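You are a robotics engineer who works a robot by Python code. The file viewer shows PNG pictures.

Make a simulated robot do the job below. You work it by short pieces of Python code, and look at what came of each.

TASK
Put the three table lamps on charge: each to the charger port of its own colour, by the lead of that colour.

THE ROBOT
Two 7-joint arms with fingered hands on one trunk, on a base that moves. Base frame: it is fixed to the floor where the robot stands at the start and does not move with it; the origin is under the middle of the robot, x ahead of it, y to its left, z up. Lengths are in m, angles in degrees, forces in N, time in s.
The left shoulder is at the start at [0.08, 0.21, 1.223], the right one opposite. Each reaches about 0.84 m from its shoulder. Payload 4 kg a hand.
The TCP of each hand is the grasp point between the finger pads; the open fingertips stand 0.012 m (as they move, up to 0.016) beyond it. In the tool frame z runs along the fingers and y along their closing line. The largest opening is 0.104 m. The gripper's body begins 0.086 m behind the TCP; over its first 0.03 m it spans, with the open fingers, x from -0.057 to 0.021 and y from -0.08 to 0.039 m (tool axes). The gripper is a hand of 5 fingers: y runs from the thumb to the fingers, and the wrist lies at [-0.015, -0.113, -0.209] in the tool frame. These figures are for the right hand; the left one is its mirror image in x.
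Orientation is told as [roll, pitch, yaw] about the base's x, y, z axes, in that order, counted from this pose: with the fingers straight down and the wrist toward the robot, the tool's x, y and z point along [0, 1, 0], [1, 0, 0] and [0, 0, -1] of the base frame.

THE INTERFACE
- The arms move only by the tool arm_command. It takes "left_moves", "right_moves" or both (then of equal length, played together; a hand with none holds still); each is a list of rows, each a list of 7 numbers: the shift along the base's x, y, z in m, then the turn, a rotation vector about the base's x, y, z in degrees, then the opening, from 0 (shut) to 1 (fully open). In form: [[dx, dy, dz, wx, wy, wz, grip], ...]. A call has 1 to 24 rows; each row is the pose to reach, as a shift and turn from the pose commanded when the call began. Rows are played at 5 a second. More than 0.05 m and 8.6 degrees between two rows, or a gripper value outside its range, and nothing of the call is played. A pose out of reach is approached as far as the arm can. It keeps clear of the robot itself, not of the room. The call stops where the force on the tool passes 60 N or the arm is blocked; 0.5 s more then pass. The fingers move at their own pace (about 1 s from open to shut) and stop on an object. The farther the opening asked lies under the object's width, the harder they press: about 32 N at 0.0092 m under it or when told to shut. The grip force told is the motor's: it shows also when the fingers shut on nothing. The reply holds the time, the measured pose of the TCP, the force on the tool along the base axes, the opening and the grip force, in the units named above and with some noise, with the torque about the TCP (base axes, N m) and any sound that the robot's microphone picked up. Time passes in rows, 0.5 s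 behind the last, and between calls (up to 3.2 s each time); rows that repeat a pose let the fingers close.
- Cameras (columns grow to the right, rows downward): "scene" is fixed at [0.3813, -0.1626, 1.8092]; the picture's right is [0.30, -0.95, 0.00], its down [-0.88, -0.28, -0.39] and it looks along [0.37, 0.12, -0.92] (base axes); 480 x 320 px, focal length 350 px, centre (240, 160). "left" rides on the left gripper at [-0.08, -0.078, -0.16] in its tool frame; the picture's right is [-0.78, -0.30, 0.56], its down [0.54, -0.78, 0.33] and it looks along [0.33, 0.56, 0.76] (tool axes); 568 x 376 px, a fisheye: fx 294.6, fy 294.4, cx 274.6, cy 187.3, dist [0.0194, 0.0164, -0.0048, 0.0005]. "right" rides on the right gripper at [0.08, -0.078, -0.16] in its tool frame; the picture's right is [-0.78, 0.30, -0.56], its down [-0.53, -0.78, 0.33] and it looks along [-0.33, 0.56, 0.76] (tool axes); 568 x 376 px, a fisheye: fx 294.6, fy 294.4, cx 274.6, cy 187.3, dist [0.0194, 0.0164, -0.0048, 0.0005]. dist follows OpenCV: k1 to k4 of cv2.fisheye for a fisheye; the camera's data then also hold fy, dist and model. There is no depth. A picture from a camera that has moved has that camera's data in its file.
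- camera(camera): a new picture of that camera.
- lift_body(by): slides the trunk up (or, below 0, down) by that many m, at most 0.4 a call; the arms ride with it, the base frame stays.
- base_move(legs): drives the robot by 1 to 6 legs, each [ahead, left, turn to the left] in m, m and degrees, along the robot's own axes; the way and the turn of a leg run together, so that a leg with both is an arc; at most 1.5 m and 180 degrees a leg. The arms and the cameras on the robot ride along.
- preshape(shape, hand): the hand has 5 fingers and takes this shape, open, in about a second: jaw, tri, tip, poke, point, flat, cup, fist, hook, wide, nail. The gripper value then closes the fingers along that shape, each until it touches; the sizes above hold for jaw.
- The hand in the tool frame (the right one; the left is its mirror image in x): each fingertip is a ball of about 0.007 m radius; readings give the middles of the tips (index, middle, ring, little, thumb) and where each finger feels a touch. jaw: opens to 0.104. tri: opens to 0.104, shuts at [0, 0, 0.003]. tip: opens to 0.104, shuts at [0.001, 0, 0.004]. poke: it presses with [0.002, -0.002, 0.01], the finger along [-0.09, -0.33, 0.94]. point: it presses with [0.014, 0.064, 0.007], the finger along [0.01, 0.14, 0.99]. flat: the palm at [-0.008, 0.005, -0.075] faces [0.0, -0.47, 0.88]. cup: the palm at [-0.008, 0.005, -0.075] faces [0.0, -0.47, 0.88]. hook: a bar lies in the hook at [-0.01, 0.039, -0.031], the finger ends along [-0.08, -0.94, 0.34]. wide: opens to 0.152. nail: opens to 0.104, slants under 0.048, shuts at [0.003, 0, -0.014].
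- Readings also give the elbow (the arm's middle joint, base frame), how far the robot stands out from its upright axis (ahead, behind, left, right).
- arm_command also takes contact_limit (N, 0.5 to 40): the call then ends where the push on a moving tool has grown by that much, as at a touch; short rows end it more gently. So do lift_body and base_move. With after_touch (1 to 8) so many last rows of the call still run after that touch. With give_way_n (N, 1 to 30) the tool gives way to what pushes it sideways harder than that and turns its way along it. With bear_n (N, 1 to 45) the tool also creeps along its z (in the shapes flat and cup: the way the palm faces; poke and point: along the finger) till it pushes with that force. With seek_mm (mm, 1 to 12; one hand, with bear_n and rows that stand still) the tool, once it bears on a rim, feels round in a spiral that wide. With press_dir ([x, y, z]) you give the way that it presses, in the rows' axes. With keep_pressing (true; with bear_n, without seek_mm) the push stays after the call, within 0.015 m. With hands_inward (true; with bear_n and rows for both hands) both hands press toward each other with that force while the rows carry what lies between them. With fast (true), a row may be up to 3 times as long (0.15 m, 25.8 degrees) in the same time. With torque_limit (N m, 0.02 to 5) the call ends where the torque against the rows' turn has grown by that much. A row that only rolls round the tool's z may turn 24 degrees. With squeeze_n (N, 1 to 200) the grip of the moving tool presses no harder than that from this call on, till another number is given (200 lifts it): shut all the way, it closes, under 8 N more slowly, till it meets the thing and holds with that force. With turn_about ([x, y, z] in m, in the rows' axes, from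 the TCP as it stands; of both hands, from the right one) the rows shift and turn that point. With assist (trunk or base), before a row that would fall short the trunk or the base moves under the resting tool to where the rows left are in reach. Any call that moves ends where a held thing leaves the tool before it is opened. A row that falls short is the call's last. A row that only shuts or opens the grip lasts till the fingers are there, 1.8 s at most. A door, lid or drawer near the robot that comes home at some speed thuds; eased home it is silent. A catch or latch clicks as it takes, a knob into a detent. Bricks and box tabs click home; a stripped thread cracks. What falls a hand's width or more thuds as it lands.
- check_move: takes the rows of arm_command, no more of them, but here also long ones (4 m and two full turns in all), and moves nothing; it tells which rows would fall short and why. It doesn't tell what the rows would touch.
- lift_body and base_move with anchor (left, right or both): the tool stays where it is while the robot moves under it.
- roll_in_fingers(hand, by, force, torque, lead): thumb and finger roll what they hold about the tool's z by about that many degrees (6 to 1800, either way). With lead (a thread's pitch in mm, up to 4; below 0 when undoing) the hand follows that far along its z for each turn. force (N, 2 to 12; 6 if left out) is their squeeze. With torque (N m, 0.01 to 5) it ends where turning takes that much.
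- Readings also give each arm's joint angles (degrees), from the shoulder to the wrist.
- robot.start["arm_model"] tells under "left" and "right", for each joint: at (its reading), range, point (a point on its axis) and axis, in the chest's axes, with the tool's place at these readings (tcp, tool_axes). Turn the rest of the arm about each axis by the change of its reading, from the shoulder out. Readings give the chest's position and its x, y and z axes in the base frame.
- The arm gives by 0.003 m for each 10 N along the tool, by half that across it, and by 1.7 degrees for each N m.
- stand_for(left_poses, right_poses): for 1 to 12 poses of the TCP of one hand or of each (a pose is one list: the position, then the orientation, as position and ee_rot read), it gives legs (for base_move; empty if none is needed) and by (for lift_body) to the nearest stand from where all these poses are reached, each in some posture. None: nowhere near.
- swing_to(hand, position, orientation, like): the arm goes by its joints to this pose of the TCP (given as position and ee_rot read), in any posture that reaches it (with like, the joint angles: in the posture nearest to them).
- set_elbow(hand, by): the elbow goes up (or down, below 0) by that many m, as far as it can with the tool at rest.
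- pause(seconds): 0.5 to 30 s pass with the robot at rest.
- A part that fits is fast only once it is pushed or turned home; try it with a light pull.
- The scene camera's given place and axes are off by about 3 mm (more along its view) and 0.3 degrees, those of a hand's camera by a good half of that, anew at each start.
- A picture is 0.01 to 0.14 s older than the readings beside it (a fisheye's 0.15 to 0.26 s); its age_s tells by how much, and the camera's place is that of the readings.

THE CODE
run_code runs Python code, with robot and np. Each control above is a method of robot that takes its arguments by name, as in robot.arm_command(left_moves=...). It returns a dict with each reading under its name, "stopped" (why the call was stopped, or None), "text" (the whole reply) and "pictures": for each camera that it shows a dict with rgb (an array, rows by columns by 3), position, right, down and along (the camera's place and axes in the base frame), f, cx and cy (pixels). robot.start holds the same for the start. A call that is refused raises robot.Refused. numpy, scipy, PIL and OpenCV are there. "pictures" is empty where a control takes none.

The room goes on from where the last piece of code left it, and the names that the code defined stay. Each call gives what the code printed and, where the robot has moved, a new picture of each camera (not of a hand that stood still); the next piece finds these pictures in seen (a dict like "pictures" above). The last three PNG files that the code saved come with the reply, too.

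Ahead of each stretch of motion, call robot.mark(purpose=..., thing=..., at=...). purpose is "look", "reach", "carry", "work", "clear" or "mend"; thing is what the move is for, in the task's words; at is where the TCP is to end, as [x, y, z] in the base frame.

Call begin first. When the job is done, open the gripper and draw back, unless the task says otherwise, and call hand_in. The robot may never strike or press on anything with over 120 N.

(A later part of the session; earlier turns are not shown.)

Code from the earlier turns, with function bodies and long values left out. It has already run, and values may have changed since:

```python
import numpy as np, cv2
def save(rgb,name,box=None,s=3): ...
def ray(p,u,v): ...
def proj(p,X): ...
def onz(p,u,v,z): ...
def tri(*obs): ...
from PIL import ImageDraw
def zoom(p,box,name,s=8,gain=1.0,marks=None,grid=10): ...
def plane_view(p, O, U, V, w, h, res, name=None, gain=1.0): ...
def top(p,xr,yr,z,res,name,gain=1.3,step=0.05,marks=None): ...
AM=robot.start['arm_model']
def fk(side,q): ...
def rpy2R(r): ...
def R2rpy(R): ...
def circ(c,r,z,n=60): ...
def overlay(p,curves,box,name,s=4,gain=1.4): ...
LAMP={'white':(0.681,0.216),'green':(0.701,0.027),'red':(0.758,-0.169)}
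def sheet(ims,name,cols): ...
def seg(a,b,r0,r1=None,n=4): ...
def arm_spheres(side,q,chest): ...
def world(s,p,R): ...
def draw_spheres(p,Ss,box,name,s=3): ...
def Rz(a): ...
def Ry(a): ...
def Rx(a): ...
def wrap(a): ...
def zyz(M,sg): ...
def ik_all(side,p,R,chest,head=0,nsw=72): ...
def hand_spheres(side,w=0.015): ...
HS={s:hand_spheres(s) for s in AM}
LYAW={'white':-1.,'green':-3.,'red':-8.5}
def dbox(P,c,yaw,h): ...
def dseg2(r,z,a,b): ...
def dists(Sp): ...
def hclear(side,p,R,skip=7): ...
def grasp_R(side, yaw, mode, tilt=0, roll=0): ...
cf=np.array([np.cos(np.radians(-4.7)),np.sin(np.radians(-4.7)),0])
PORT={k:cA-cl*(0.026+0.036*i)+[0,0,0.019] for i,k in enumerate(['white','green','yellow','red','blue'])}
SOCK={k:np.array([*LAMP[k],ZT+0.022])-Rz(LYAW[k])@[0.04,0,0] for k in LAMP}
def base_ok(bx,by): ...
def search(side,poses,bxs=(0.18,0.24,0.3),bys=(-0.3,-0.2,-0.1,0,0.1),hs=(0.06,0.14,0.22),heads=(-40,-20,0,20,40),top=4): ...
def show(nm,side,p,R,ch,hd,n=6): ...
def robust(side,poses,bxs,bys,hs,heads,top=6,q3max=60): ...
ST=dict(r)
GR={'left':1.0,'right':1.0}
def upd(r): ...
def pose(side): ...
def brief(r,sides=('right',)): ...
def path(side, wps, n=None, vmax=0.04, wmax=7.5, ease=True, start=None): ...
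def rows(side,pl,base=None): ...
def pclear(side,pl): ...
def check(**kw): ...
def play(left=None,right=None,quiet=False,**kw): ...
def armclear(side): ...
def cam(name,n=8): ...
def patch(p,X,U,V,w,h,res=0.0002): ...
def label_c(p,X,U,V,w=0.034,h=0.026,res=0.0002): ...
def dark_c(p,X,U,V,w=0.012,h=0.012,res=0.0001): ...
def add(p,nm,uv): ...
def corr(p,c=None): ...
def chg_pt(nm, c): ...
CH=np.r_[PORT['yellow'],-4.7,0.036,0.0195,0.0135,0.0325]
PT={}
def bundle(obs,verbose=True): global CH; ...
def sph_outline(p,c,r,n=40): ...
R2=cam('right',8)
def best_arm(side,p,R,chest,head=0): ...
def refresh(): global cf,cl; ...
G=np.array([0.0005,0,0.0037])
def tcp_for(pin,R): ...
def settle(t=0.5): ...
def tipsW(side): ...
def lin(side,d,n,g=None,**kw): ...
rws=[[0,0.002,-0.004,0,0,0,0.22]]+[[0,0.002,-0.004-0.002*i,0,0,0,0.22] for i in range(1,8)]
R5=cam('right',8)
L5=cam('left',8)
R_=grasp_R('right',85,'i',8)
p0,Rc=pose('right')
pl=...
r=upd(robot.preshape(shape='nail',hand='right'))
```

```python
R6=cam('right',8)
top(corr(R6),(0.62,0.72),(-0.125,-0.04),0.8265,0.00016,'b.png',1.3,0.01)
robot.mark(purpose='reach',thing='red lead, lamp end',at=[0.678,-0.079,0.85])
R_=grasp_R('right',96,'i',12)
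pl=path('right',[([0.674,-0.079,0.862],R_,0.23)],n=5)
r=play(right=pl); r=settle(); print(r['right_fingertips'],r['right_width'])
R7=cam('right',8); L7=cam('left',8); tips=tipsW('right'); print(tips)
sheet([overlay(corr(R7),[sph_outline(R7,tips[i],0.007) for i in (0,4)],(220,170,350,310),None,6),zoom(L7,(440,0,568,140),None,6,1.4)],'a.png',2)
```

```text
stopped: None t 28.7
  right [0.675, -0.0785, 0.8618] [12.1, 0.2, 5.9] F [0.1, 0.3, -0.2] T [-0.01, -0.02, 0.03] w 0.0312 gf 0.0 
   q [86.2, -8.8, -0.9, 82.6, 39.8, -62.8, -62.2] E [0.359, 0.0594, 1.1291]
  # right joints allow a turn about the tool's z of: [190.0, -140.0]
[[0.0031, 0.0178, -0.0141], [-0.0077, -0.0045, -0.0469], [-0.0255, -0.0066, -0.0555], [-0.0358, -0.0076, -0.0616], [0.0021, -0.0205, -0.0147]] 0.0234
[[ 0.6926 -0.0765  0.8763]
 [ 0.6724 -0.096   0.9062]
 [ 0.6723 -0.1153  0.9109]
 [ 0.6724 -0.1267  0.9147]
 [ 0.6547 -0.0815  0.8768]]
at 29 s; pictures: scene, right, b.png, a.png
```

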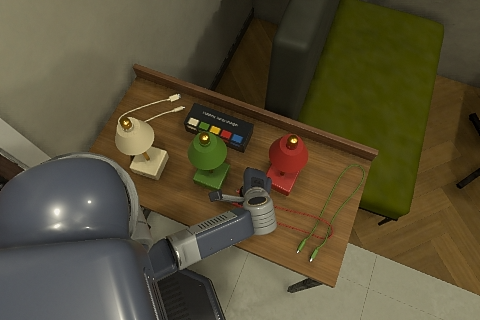

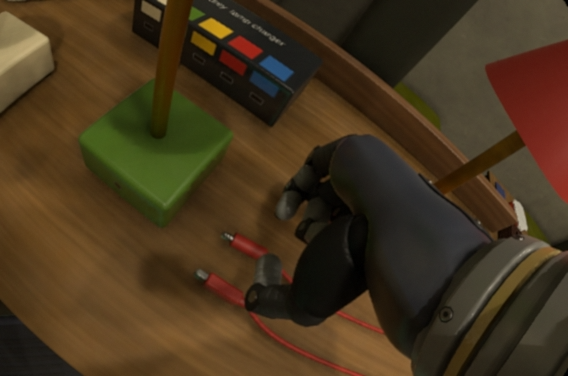

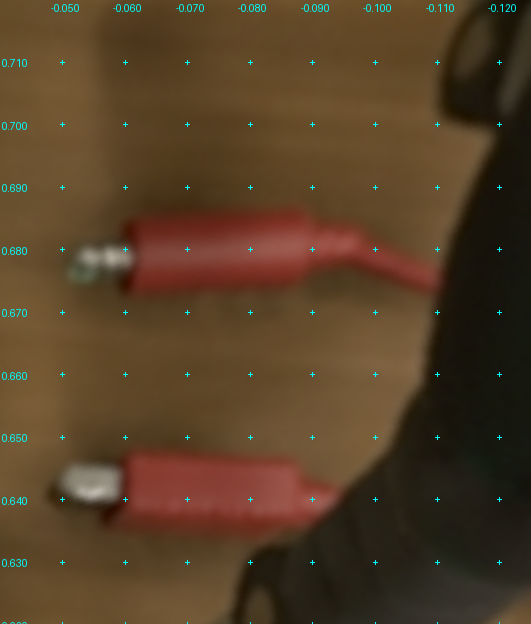

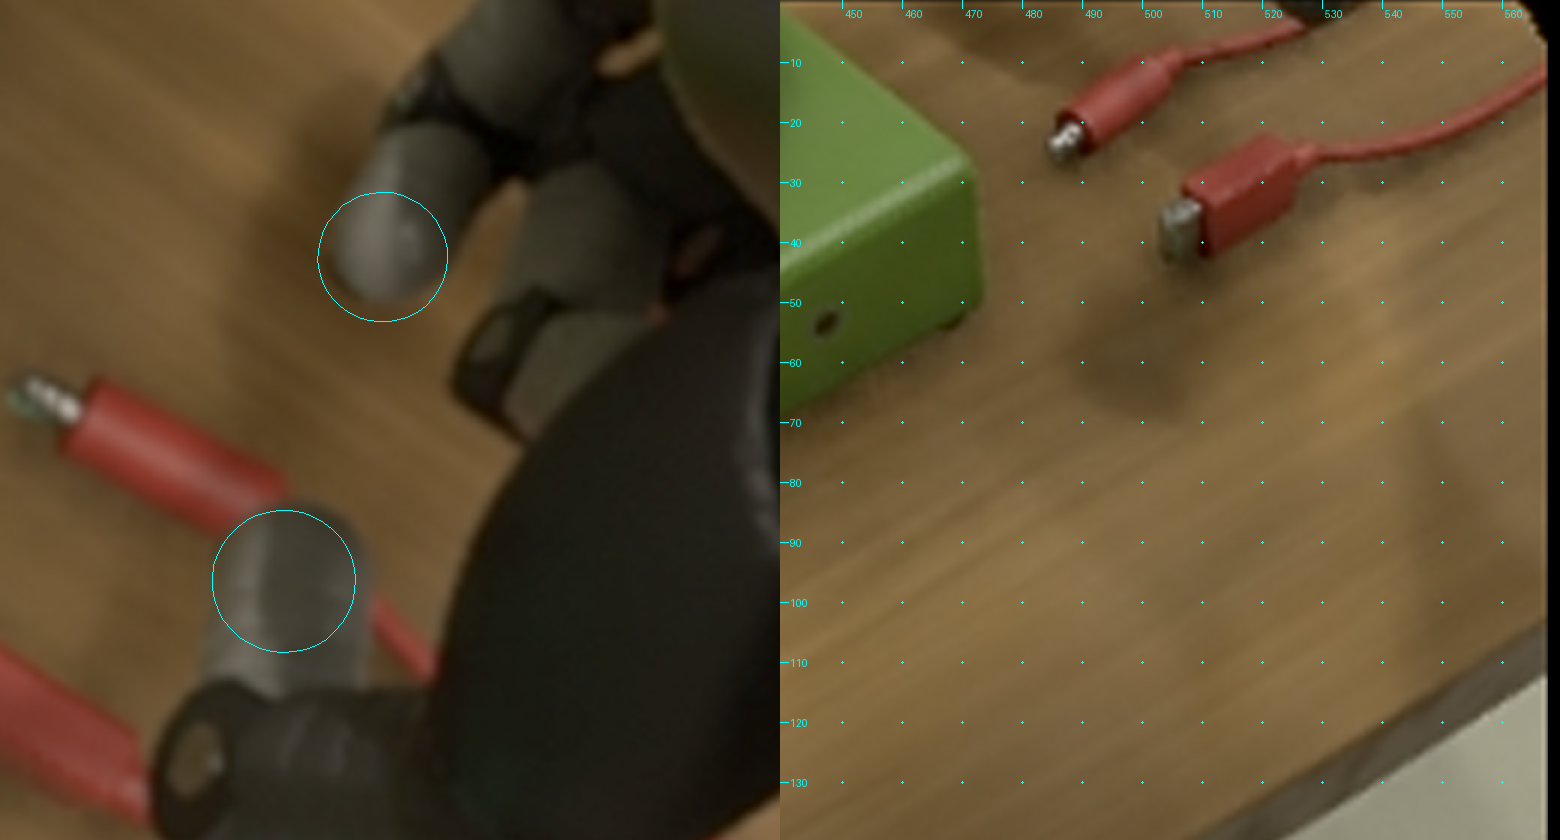

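```python
def tool_ray(p,u,v):
    o,d=ray(corr(p),u,v); t,R=p['tool']; return R.T@(o-t),R.T@d
def on_tool_plane(p,u,v,ax,val):
    o,d=tool_ray(p,u,v); return o+d*(val-o[ax])/d[ax]
for x in (0.008,0.011,0.014): print(x,'thumb pin nail',on_tool_plane(R7,252.5,297,0,x),'index pin',on_tool_plane(R7,287,186.5,0,x),'| tip shape thumb pin',on_tool_plane(R2,255.5,277,0,x), 'mid pin',on_tool_plane(R7,301.5,226.5,0,x-0.012))
t,R=R7['tool']
a=plane_view(corr(R7),t+R@[0.005,-0.07,-0.09],R[:,1],R[:,2],700,550,0.0002,None,2.0)
t,R=R2['tool']
b=plane_view(corr(R2),t+R@[0.003,-0.07,-0.09],R[:,1],R[:,2],700,550,0.0002,None,2.0)
for im in (a,b):
    d=ImageDraw.Draw(im)
    for y in range(-60,70,10):
        d.text(((y+70)*5-6,0),str(y),fill='cyan')
        for z in range(-80,20,10): d.ellipse([(y+70)*5-1,(z+90)*5-1,(y+70)*5+1,(z+90)*5+1],fill='cyan'); d.text((0,(z+90)*5-5),str(z),fill='cyan')
sheet([a,b],'a.png',2)
S7=cam('scene',8); zoom(S7,(200,155,290,225),'b.png',10,1.8)
```

```text
0.008 thumb pin nail [ 0.008  -0.0426 -0.0218] index pin [ 0.008   0.035  -0.0165] | tip shape thumb pin [ 0.008  -0.0309 -0.0151] mid pin [-0.004   0.0071 -0.0287]
0.011 thumb pin nail [ 0.011  -0.0441 -0.0276] index pin [ 0.011   0.0303 -0.0226] | tip shape thumb pin [ 0.011  -0.0328 -0.0211] mid pin [-0.001   0.004  -0.0334]
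0.014 thumb pin nail [ 0.014  -0.0455 -0.0335] index pin [ 0.014   0.0256 -0.0286] | tip shape thumb pin [ 0.014  -0.0348 -0.0271] mid pin [ 0.002   0.001  -0.0382]
at 29 s; pictures: a.png, b.png
```

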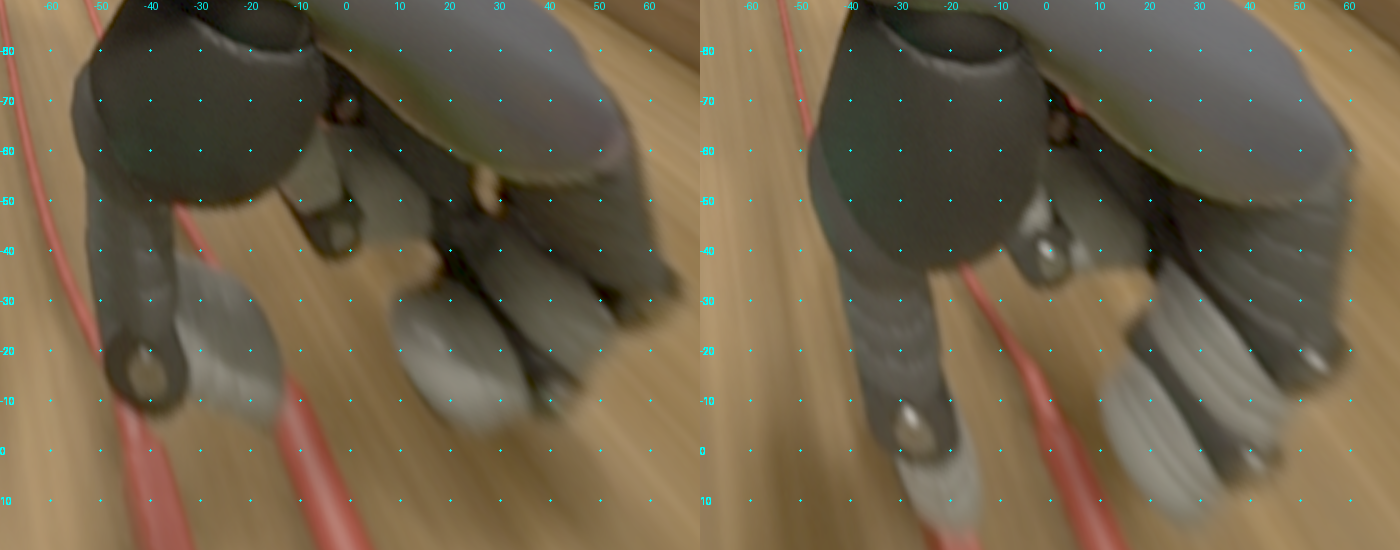

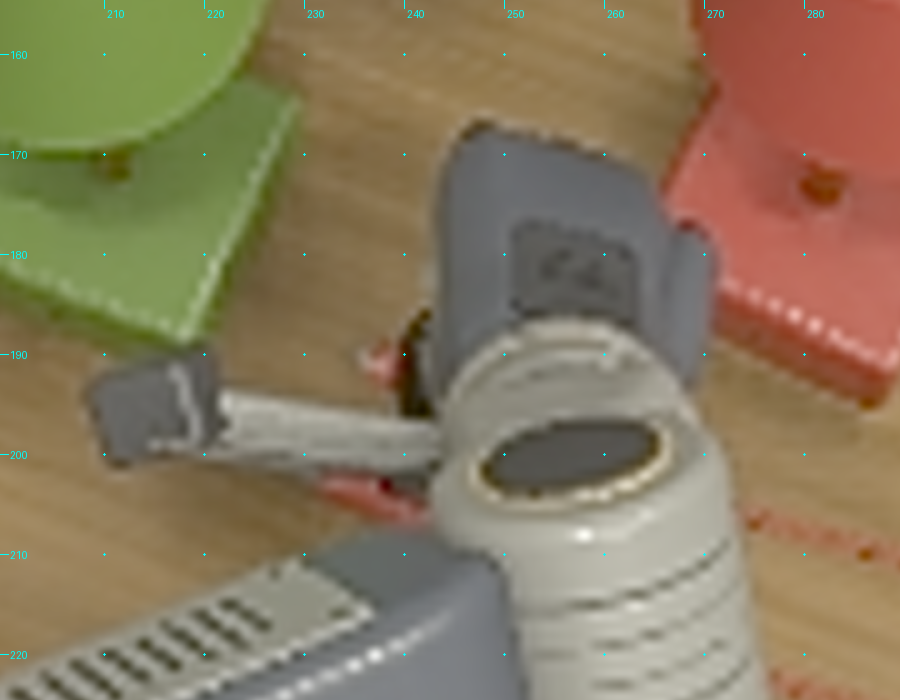

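```python
ZT=0.821
R_=grasp_R('right',93.5,'i',12); idx=np.array(ST['right_fingertips'][0])
f=lambda P:np.array(P)-R_@idx
robot.mark(purpose='work',thing='red lead, charger plug (tip it flat)',at=list(f([0.636,-0.072,0.838])))
pl=path('right',[(f([0.662,-0.072,0.855]),R_,0.23),(f([0.658,-0.072,0.8385]),R_,0.23)],vmax=0.015)
pl+=[(f([x,-0.072,0.838]),R_,0.23) for x in (0.655,0.651,0.647,0.643,0.639,0.636)]
r=play(right=pl)
R8=cam('right',8); L8=cam('left',8)
sheet([zoom(R8,(200,170,340,310),None,6,1.4),zoom(L8,(440,0,568,140),None,6,1.4)],'a.png',2)
```

```text
stopped: None t 32.0
  right [0.6187, -0.0728, 0.8227] [11.8, -0.2, 3.5] F [-0.1, 0.2, 0.0] T [0.0, 0.02, 0.03] w 0.024 gf 0.0 
   q [88.0, -15.0, 5.5, 79.1, 45.7, -59.3, -75.1] E [0.3434, 0.0853, 1.1395]
  # right joints allow a turn about the tool's z of: [50.0, -140.0]
at 32 s; pictures: scene, right, a.png
```

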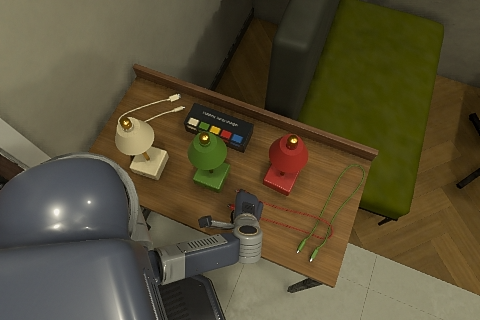

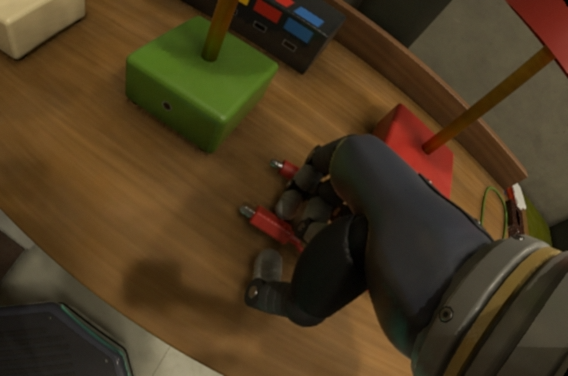

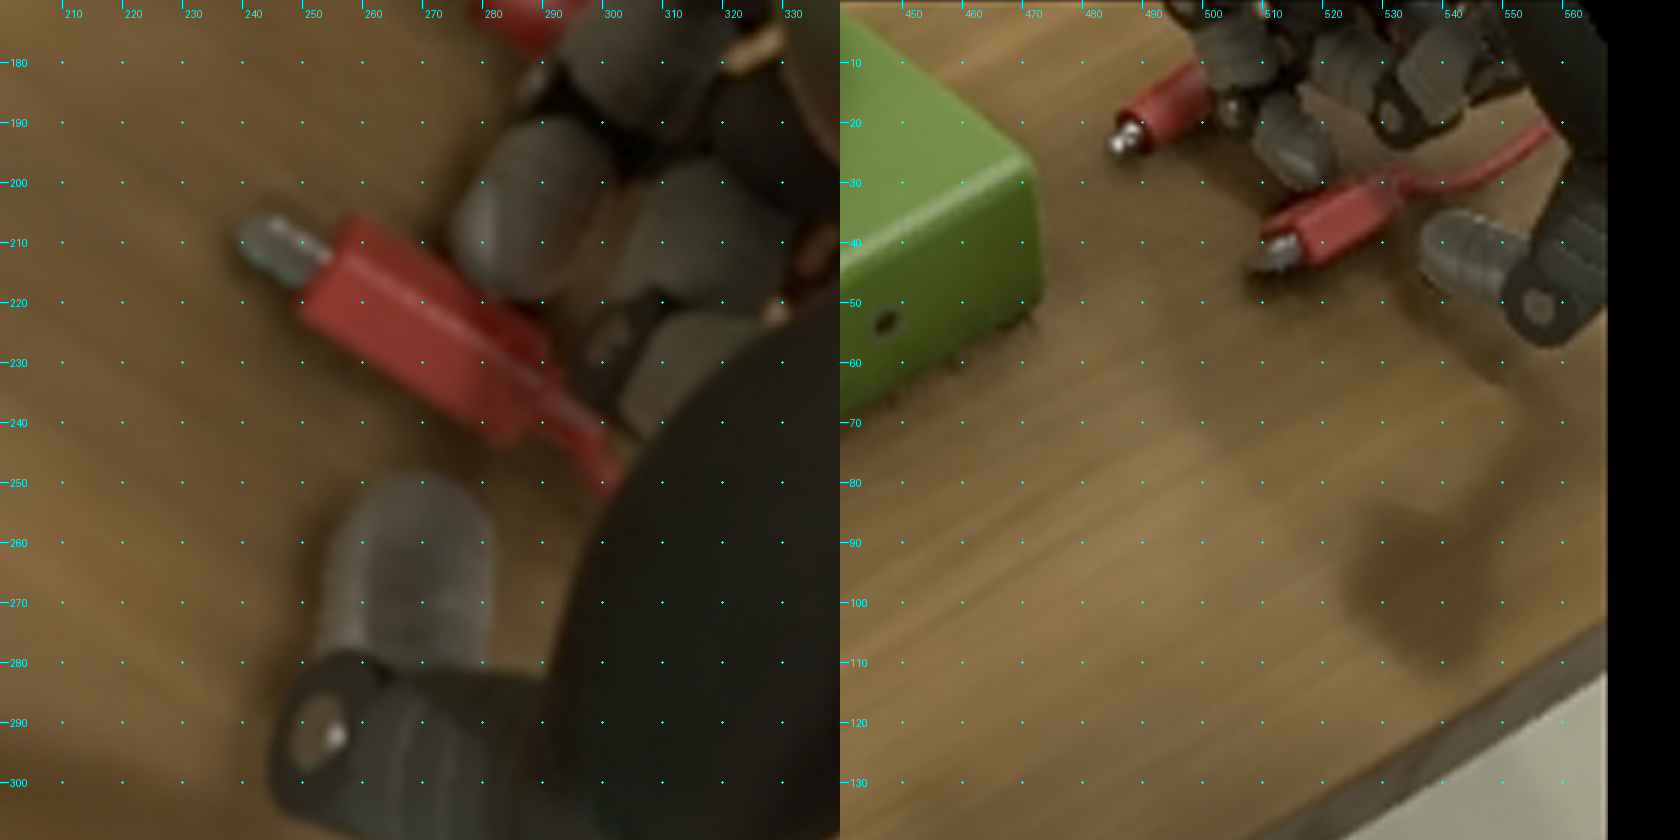

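```python
r=settle(0.6); brief(r)
R8=cam('right',8); L8=cam('left',8)
sheet([zoom(R8,(200,170,340,310),None,6,1.4),zoom(L8,(470,0,568,70),None,9,1.4)],'a.png',2)
print(tipsW('right')[[0,4]])
top(corr(R8),(0.58,0.70),(-0.16,-0.03),0.83,0.00016,'b.png',1.3,0.01)
```

```text
stopped: None t 32.6
  right [0.6189, -0.0729, 0.8227] [11.6, -0.1, 3.6] F [0.3, 0.6, 0.6] T [-0.01, 0.0, 0.02] w 0.024 gf 0.1 
   q [88.0, -15.0, 5.5, 79.1, 45.6, -59.3, -75.1] E [0.3434, 0.0853, 1.1395]
  # left_mean force: [0.11, -0.01, 0.41]
  # right_mean force: [0.1, 0.07, 0.48]
[[ 0.6373 -0.0713  0.8376]
 [ 0.5994 -0.0739  0.8382]]
at 33 s; pictures: scene, a.png, b.png
```

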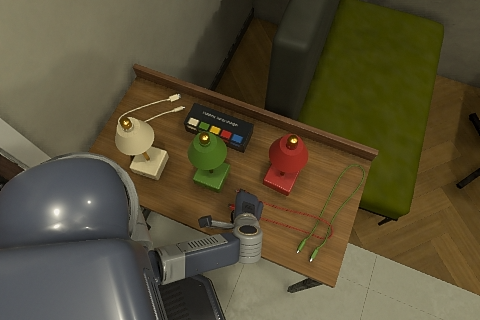

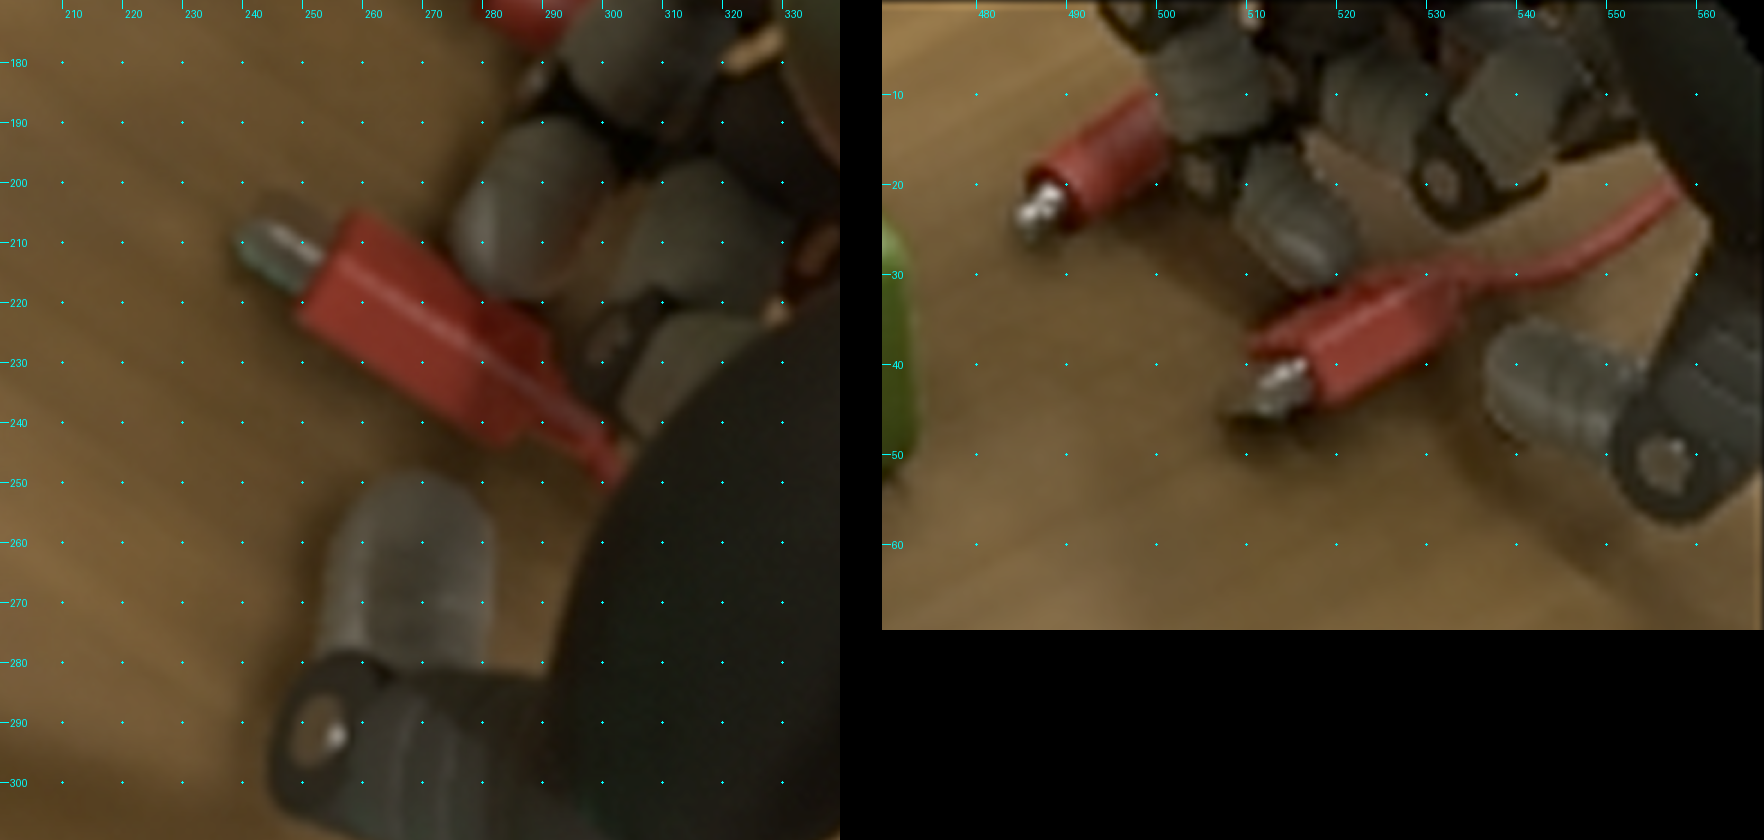

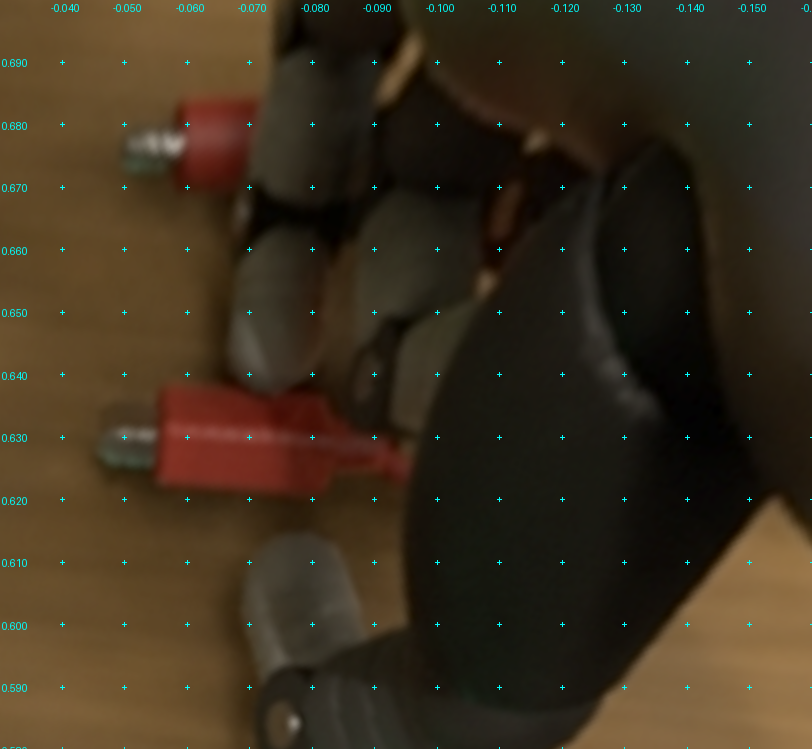

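```python
p0,R_=pose('right')
pl=[(p0+[-0.004,0,-0.0005],R_,0.23),(p0+[-0.008,0,-0.001],R_,0.23),(p0+[-0.012,0,-0.0015],R_,0.23),(p0+[-0.013,0,-0.0015],R_,0.23)]
r=play(right=pl)
Ra=cam('right',4); La=cam('left',4)
robot.mark(purpose='reach',thing='red lead, lamp end',at=[0.680,-0.079,0.822])
R_=grasp_R('right',93.5,'i',12); GN=np.array([0.0026,-0.0013,-0.0144])
p1=np.array([0.6805,-0.0795,0.848])-R_@GN
p0,_=pose('right')
pl=path('right',[(p0+[0.003,0,0.012],R_,0.23),(p1,R_,0.23)],vmax=0.02)
r=play(right=pl)
Rb_=cam('right',8); Lb=cam('left',8)
sheet([zoom(Ra,(200,170,340,310),None,4,1.4),zoom(La,(470,0,568,70),None,8,1.4),zoom(Rb_,(170,190,310,330),None,4,1.4),zoom(Lb,(470,0,568,70),None,8,1.4)],'a.png',2)
```

```text
stopped: None t 33.7
  right [0.6078, -0.0735, 0.8221] [11.6, -0.4, 3.5] F [0.5, -0.7, 2.9] T [-0.01, -0.09, 0.07] w 0.0246 gf 0.1 
   q [88.3, -16.2, 7.2, 79.6, 46.5, -60.1, -77.4] E [0.3385, 0.0903, 1.1375]
  # right_touch: [[-0.0021, 0.0173, -0.0081], -, -, -, -]
  # right joints allow a turn about the tool's z of: [50.0, -130.0]
stopped: None t 35.1
  right [0.6799, -0.0802, 0.8317] [12.0, 0.5, 3.7] F [-0.4, -0.2, -0.5] T [0.02, 0.06, 0.01] w 0.0233 gf 0.0 
   q [83.8, -7.3, 0.3, 75.4, 41.6, -56.5, -63.5] E [0.3652, 0.0523, 1.1287]
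  # right joints allow a turn about the tool's z of: [200.0, -140.0]
at 35 s; pictures: scene, right, a.png
```

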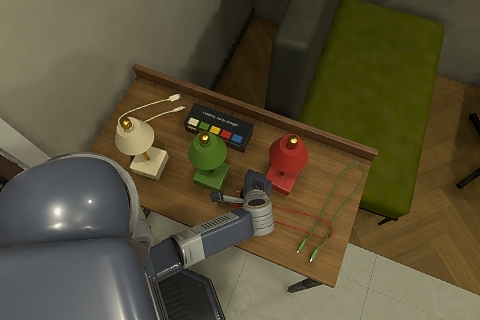

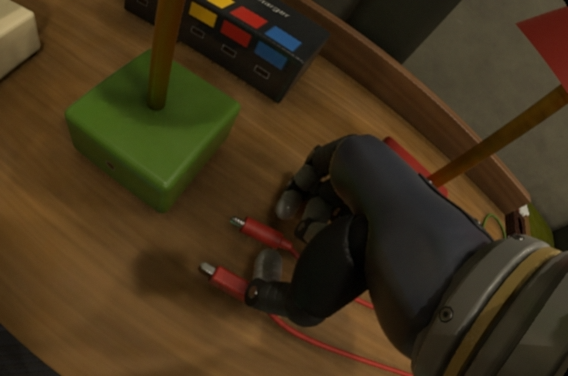

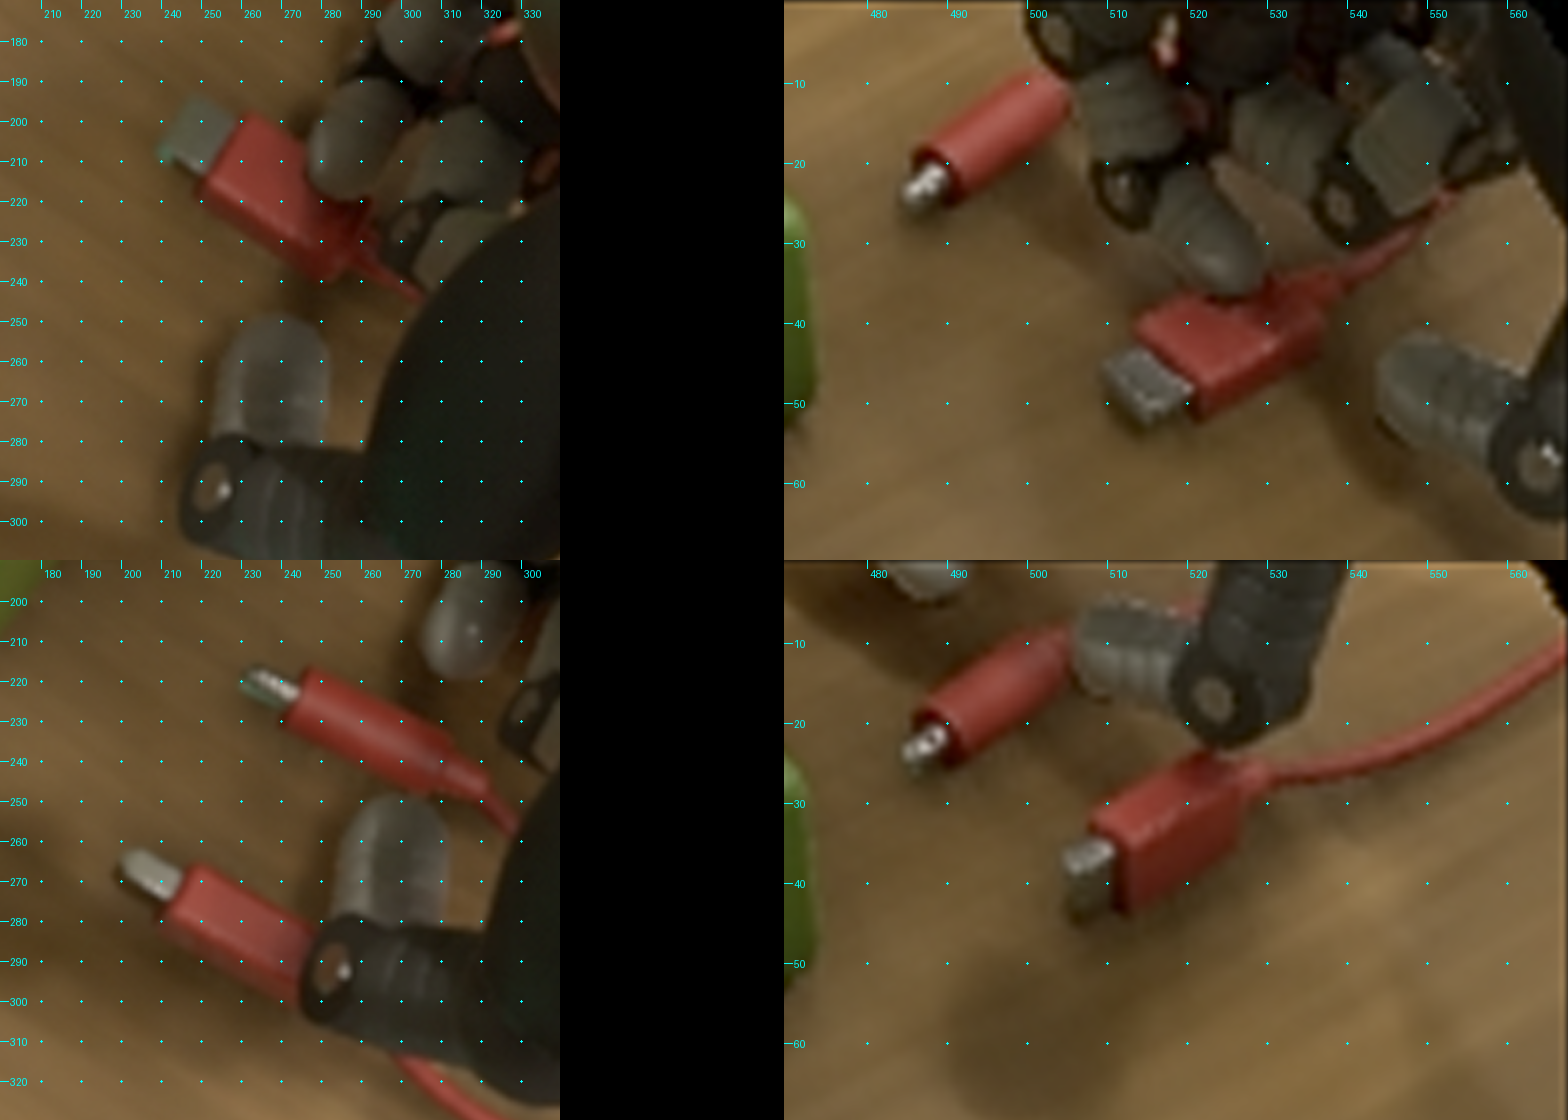

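```python
print(tipsW('right')[[0,4]],ST['right_fingertips'])
Rb_=cam('right',8)
sheet([top(corr(Rb_),(0.61,0.71),(-0.125,-0.04),z,0.00016,None,1.3,0.01) for z in (0.827,0.8395)],'b.png',2)
```

```text
[[ 0.6998 -0.0803  0.8444]
 [ 0.6606 -0.0813  0.8474]] [[0.0013, 0.0197, -0.0129], [-0.0081, -0.0023, -0.0471], [-0.0238, -0.0074, -0.0556], [-0.0358, -0.0076, -0.0616], [0.0034, -0.0195, -0.0152]]
at 35 s; pictures: b.png
```

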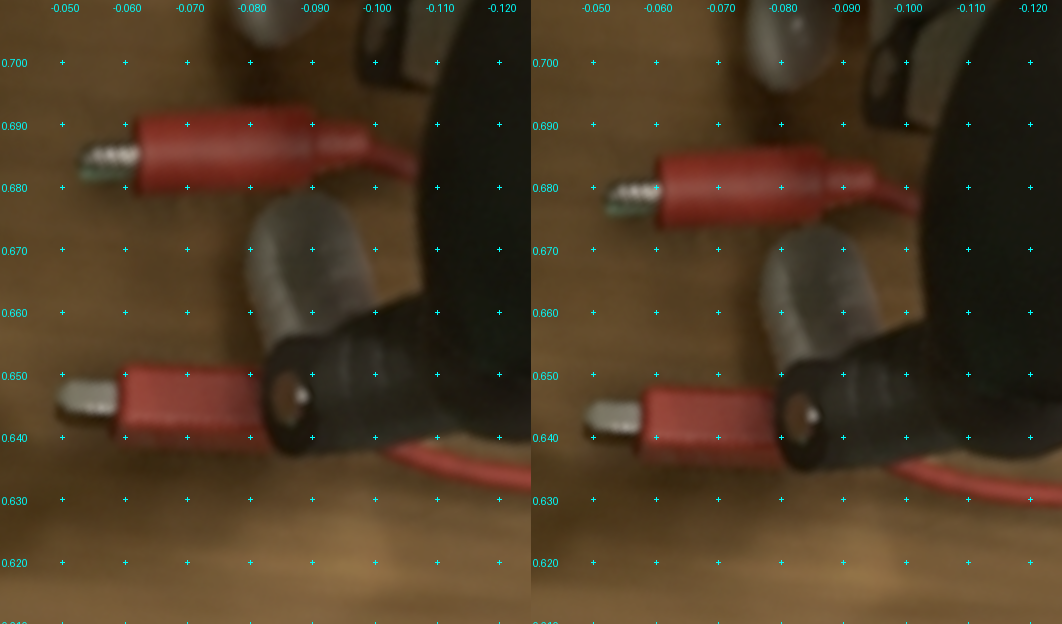

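```python
r=settle(); print(ST['right_position'],tipsW('right')[[0,4]],ST['right_fingertips'])
Rb_=cam('right',8)
sheet([top(corr(Rb_),(0.61,0.71),(-0.125,-0.04),z,0.00016,None,1.3,0.01) for z in (0.827,0.8395)],'b.png',2)
```

```text
[0.6794, -0.08, 0.832] [[ 0.6992 -0.0802  0.8448]
 [ 0.66   -0.081   0.8477]] [[0.0013, 0.0197, -0.0129], [-0.0081, -0.0023, -0.0471], [-0.0238, -0.0074, -0.0556], [-0.0358, -0.0076, -0.0616], [0.0034, -0.0195, -0.0152]]
at 36 s; pictures: scene, b.png
```

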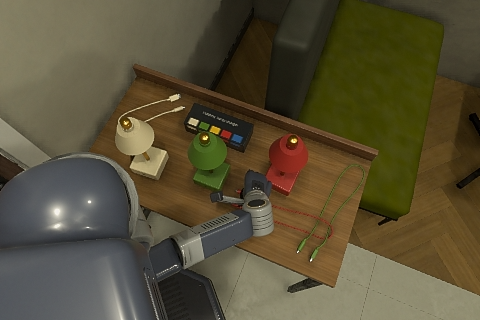

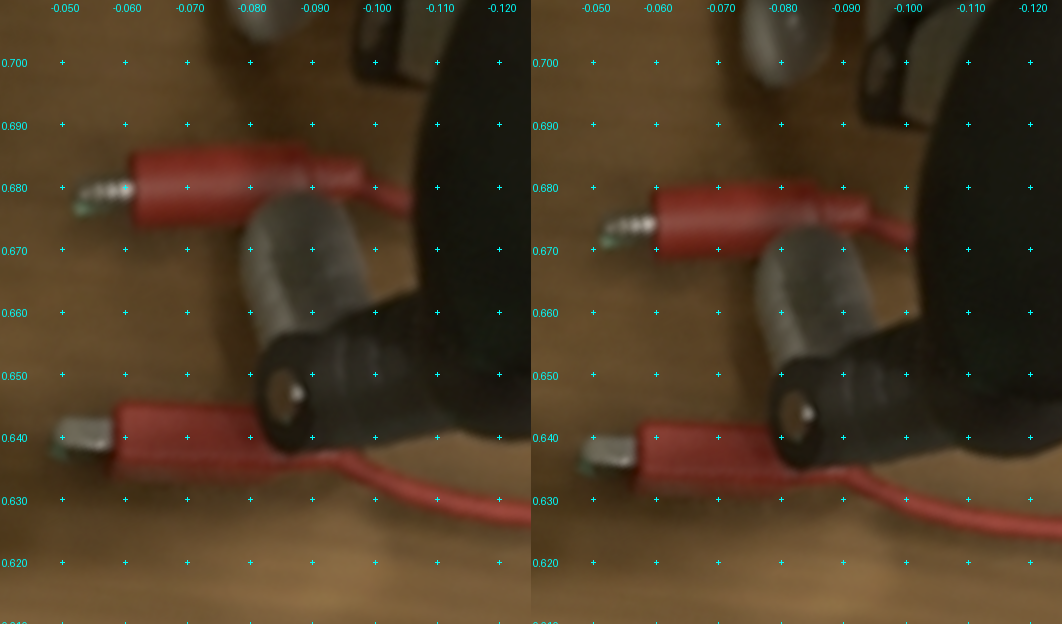

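```python
GN=np.array([0.0026,-0.0005,-0.0142])
R_=grasp_R('right',105,'i',12)
pin=np.array([0.6807,-0.0800,0.828])
robot.mark(purpose='reach',thing='red lead, lamp end',at=list(pin-R_@GN))
pl=path('right',[(pin+[0,0,0.013]-R_@GN,R_,0.23)],n=3)
r=play(right=pl)
r=lin('right',[0,0,-0.018],9,contact_limit=2.5); brief(r); print(tipsW('right')[[0,4]])
Ra=cam('right',6); La=cam('left',6)
sheet([zoom(Ra,(200,170,340,310),None,5,1.4),zoom(La,(470,0,568,70),None,8,1.4)],'a.png',2)
```

```text
stopped: None t 36.7
  right [0.683, -0.0788, 0.8273] [12.1, 0.0, 15.0] F [-0.7, 0.6, -0.4] T [0.02, 0.01, -0.02] w 0.0233 gf 0.1 
   q [83.1, -2.2, 1.7, 70.2, 42.3, -63.8, -73.5] E [0.3854, 0.0362, 1.1256]
  # right_touch: [-, -, -, [-0.0497, 0.0232, -0.0477], -]
  # right joints allow a turn about the tool's z of: [210.0, -120.0]
stopped: stopped in row 2 (right hand): the force on the tool changed by as much as was asked; the commanded pose now lies on the row's line, as far along as the tool got t 37.6
  right [0.6816, -0.0793, 0.8275] [12.1, 0.0, 15.0] F [-1.0, 0.4, 1.3] T [-0.06, -0.1, -0.04] w 0.0233 gf 0.1 
   q [83.1, -2.3, 1.7, 70.3, 42.3, -63.7, -73.4] E [0.3845, 0.0353, 1.1236]
  # right_touch: [-, -, -, [-0.0485, 0.0228, -0.0476], -]
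  # right joints allow a turn about the tool's z of: [210.0, -120.0]
  # stopped in row 2 (right hand): the force on the tool changed by as much as was asked; the commanded pose now lies on the row's line, as far along as the tool got
[[ 0.701  -0.0756  0.8404]
 [ 0.6627 -0.0842  0.8431]]
at 38 s; pictures: scene, right, a.png
```

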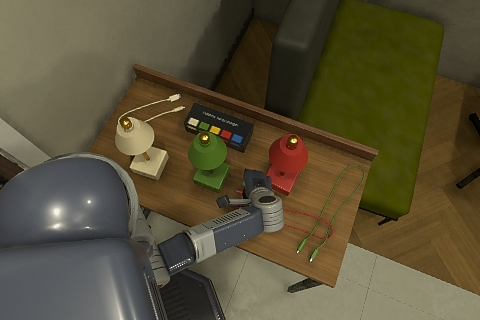

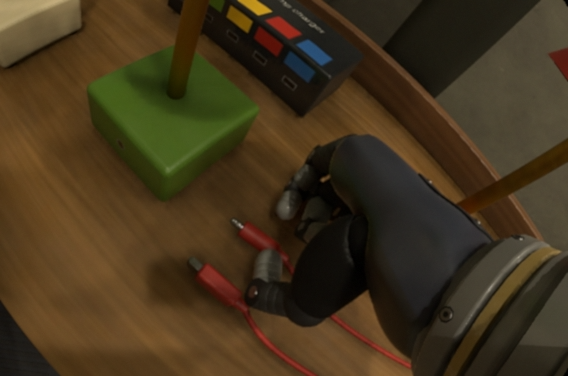

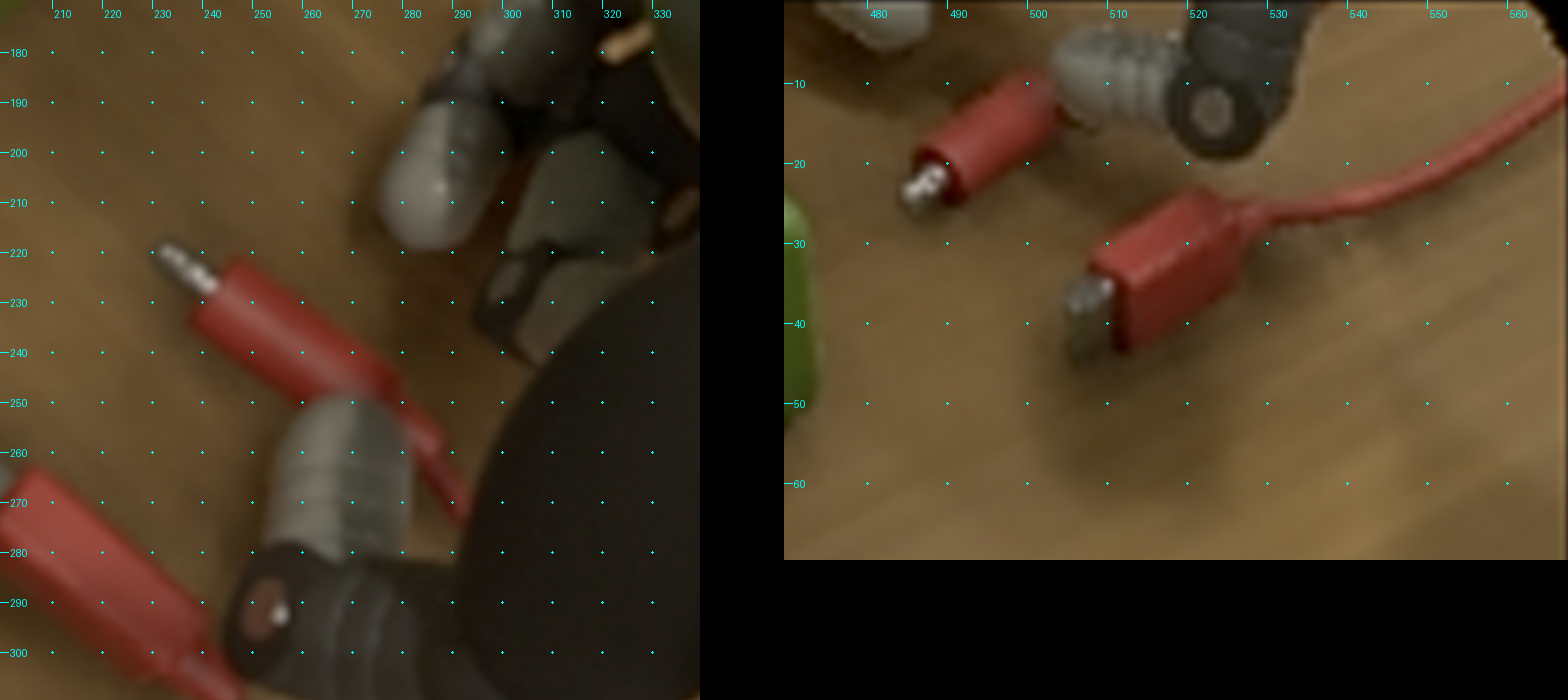

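```python
for k in LAMP:
    c=PT['S'+k]+Rz(LYAW[k])@[0.04,0,0]; LAMP[k]=(c[0],c[1])
LAMP0=dict(LAMP); print(LAMP)
SHAPE={'left':'tip','right':'tip'}
def hand_spheres(side,w=0.018,shape='tip'):
    h=w/2+0.007; s=[]
    if shape=='tip':
        I=[(0.001,h,0.0035),(0.003,h+0.011,-0.009),(0.007,h*0.6+0.026,-0.03),(0.011,0.027,-0.07)]
        T=[(0,-h-0.001,0.003),(0,-h-0.010,-0.019),(0,-h*0.5-0.036,-0.052),(0.002,-0.04,-0.085)]
    else:
        I=[(0.003,h,-0.014),(0.004,h+0.016,-0.02),(0.007,h*0.6+0.034,-0.035),(0.011,0.027,-0.07)]
        T=[(0.002,-h-0.001,-0.0145),(0.002,-h-0.024,-0.025),(0.002,-h*0.5-0.04,-0.06),(0.002,-0.04,-0.09)]
    s+=seg(I[0],I[1],0.007,0.0075,3)+seg(I[1],I[2],0.0075,0.009,4)+seg(I[2],I[3],0.009,0.012,5)
    s+=seg(T[0],T[1],0.008,0.0085,4)+seg(T[1],T[2],0.0085,0.012,4)+seg(T[2],T[3],0.014,0.021,4)
    for x,z,y in ((-0.009,-0.033,0.030),(-0.027,-0.041,0.028),(-0.043,-0.052,0.021)):
        s+=seg((x,0.025,z-0.035),(x,y,z),0.011,0.009,4)+seg((x,y,z),(x,0.003,z+0.001),0.009,0.009,3)
    for x in (0.003,-0.017,-0.037): s+=seg((x,0.012,-0.085),(x*0.5-0.007,-0.055,-0.135),0.021,0.025,5)
    s+=seg((-0.015,-0.0713,-0.153),(-0.015,-0.113,-0.209),0.037,0.045,4)
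    s+=[np.array([0.083,-0.083,-0.167,0.021])]+seg((0.083,-0.087,-0.172),(0.02,-0.09,-0.175),0.011,0.011,5)
    s=np.array(s)
    if side=='left': s[:,0]*=-1
    return s
HS={s:hand_spheres(s) for s in AM}
def dists(Sp):
    P=Sp[...,:3];r=Sp[...,3];D={}
    for k,c in LAMP.items():
        rr=np.hypot(P[...,0]-c[0],P[...,1]-c[1]);z=P[...,2]
        d=np.minimum.reduce([dseg2(rr,z,(0.05,0.998),(0.028,1.06)),dseg2(rr,z,(0,0.998),(0.05,0.998)),dseg2(rr,z,(0,1.06),(0.028,1.06)),dseg2(rr,z,(0,1.0),(0,1.082))-0.013,dseg2(rr,z,(0,0.85),(0,1.0))-0.005])
        d=np.where((z>0.998)&(z<1.06)&(rr<0.05-(z-0.998)*0.355),-np.abs(d),d)
        D[k]=d-r
        D[k+'_base']=dbox(P,np.array([c[0],c[1],ZT+0.0215]),LYAW[k],np.array([0.04,0.04,0.0215]))-r
    D['charger']=dbox(P,np.r_[CH[:2]+cf[:2]*0.039,ZT+0.0275],CH[3],np.array([0.039,0.098,0.0275]))-r
    D['table']=dbox(P,np.array([0.735,0.0,ZT-0.04]),-4.4,np.array([0.205,0.405,0.04]))-r
    D['rail']=dbox(P,np.array([0.94,-0.015,ZT+0.02]),-4.4,np.array([0.01,0.405,0.022]))-r
    D['wall']=dbox(P,np.array([1.5,0.365+0.1,1.0]),-4.4,np.array([0.99,0.1,1.5]))-r
    return D
def pinpose(side,pin,R): return np.array(pin)-R@(G*[1 if side=='right' else -1,1,1])
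for sh in ((0,0),(-0.035,0)):
  LAMP['green']=(LAMP0['green'][0]+sh[0],LAMP0['green'][1]+sh[1]); print('shift',sh)
  for k in ('red','green','white'):
    for side in ('left','right'):
      o=[]
      for tilt,roll in ((-4,0),(-8,0),(-12,0),(-16,0),(-8,-7),(-8,7)):
        R=grasp_R(side,CH[3],'i',tilt,roll)
        D1=dists(world(HS[side],pinpose(side,PORT[k]-0.036*cf,R),R)); D2=dists(world(HS[side],pinpose(side,PORT[k]-0.020*cf,R),R))
        kk=min(LAMP,key=lambda a:min(D1[a].min(),D2[a].min()))
        o.append('%3d %s ch%2d'%(min(D1[kk].min(),D2[kk].min())*1000,kk[0],D2['charger'].min()*1000))
      print(k.ljust(6),side.ljust(6),' | '.join(o))
LAMP.update(LAMP0)
```

```text
{'white': (np.float64(0.6775701825279232), np.float64(0.21678522119896054)), 'green': (np.float64(0.6979580380315422), np.float64(0.028263603547098323)), 'red': (np.float64(0.7530549570223203), np.float64(-0.16841949361294903))}
shift (0, 0)
red    left     3 g ch 2 |   7 g ch 0 |  10 r ch-2 |  15 r ch-4 |   0 g ch 0 | -20 r ch 1
red    right    8 g ch 2 |  11 g ch 0 |  17 g ch-2 |  22 g ch-4 |  22 g ch 1 |   3 g ch 0
green  left   -18 g ch 2 |  -7 g ch 0 |   3 g ch-2 |  14 g ch-4 |  -1 g ch 0 |  -6 g ch 1
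green  right   23 w ch 2 |  34 w ch 0 |  45 w ch-2 |  49 g ch-4 |  30 w ch 1 |  39 g ch 0
white  left    -8 g ch 5 |   2 g ch 3 |  12 g ch 2 |  22 g ch 1 |  14 g ch 5 |  -5 g ch 2
white  right   18 w ch 2 |  29 w ch 0 |  40 w ch-2 |  50 w ch-4 |  30 w ch 1 |  32 w ch 0
shift (-0.035, 0)
red    left     6 r ch 2 |   7 r ch 0 |  10 r ch-2 |  15 r ch-4 |  28 g ch 0 | -20 r ch 1
red    right   31 g ch 2 |  36 g ch 0 |  42 g ch-2 |  49 g ch-4 |  43 g ch 1 |  31 g ch 0
green  left    16 g ch 2 |  27 g ch 0 |  38 g ch-2 |  49 g ch-4 |  31 g ch 0 |  27 g ch 1
green  right   23 w ch 2 |  34 w ch 0 |  45 w ch-2 |  56 w ch-4 |  30 w ch 1 |  43 w ch 0
white  left    23 g ch 5 |  34 g ch 3 |  45 g ch 2 |  56 g ch 1 |  44 g ch 5 |  28 g ch 2
white  right   18 w ch 2 |  29 w ch 0 |  40 w ch-2 |  50 w ch-4 |  30 w ch 1 |  32 w ch 0
at 38 s; pictures: none, as the robot has not moved
```

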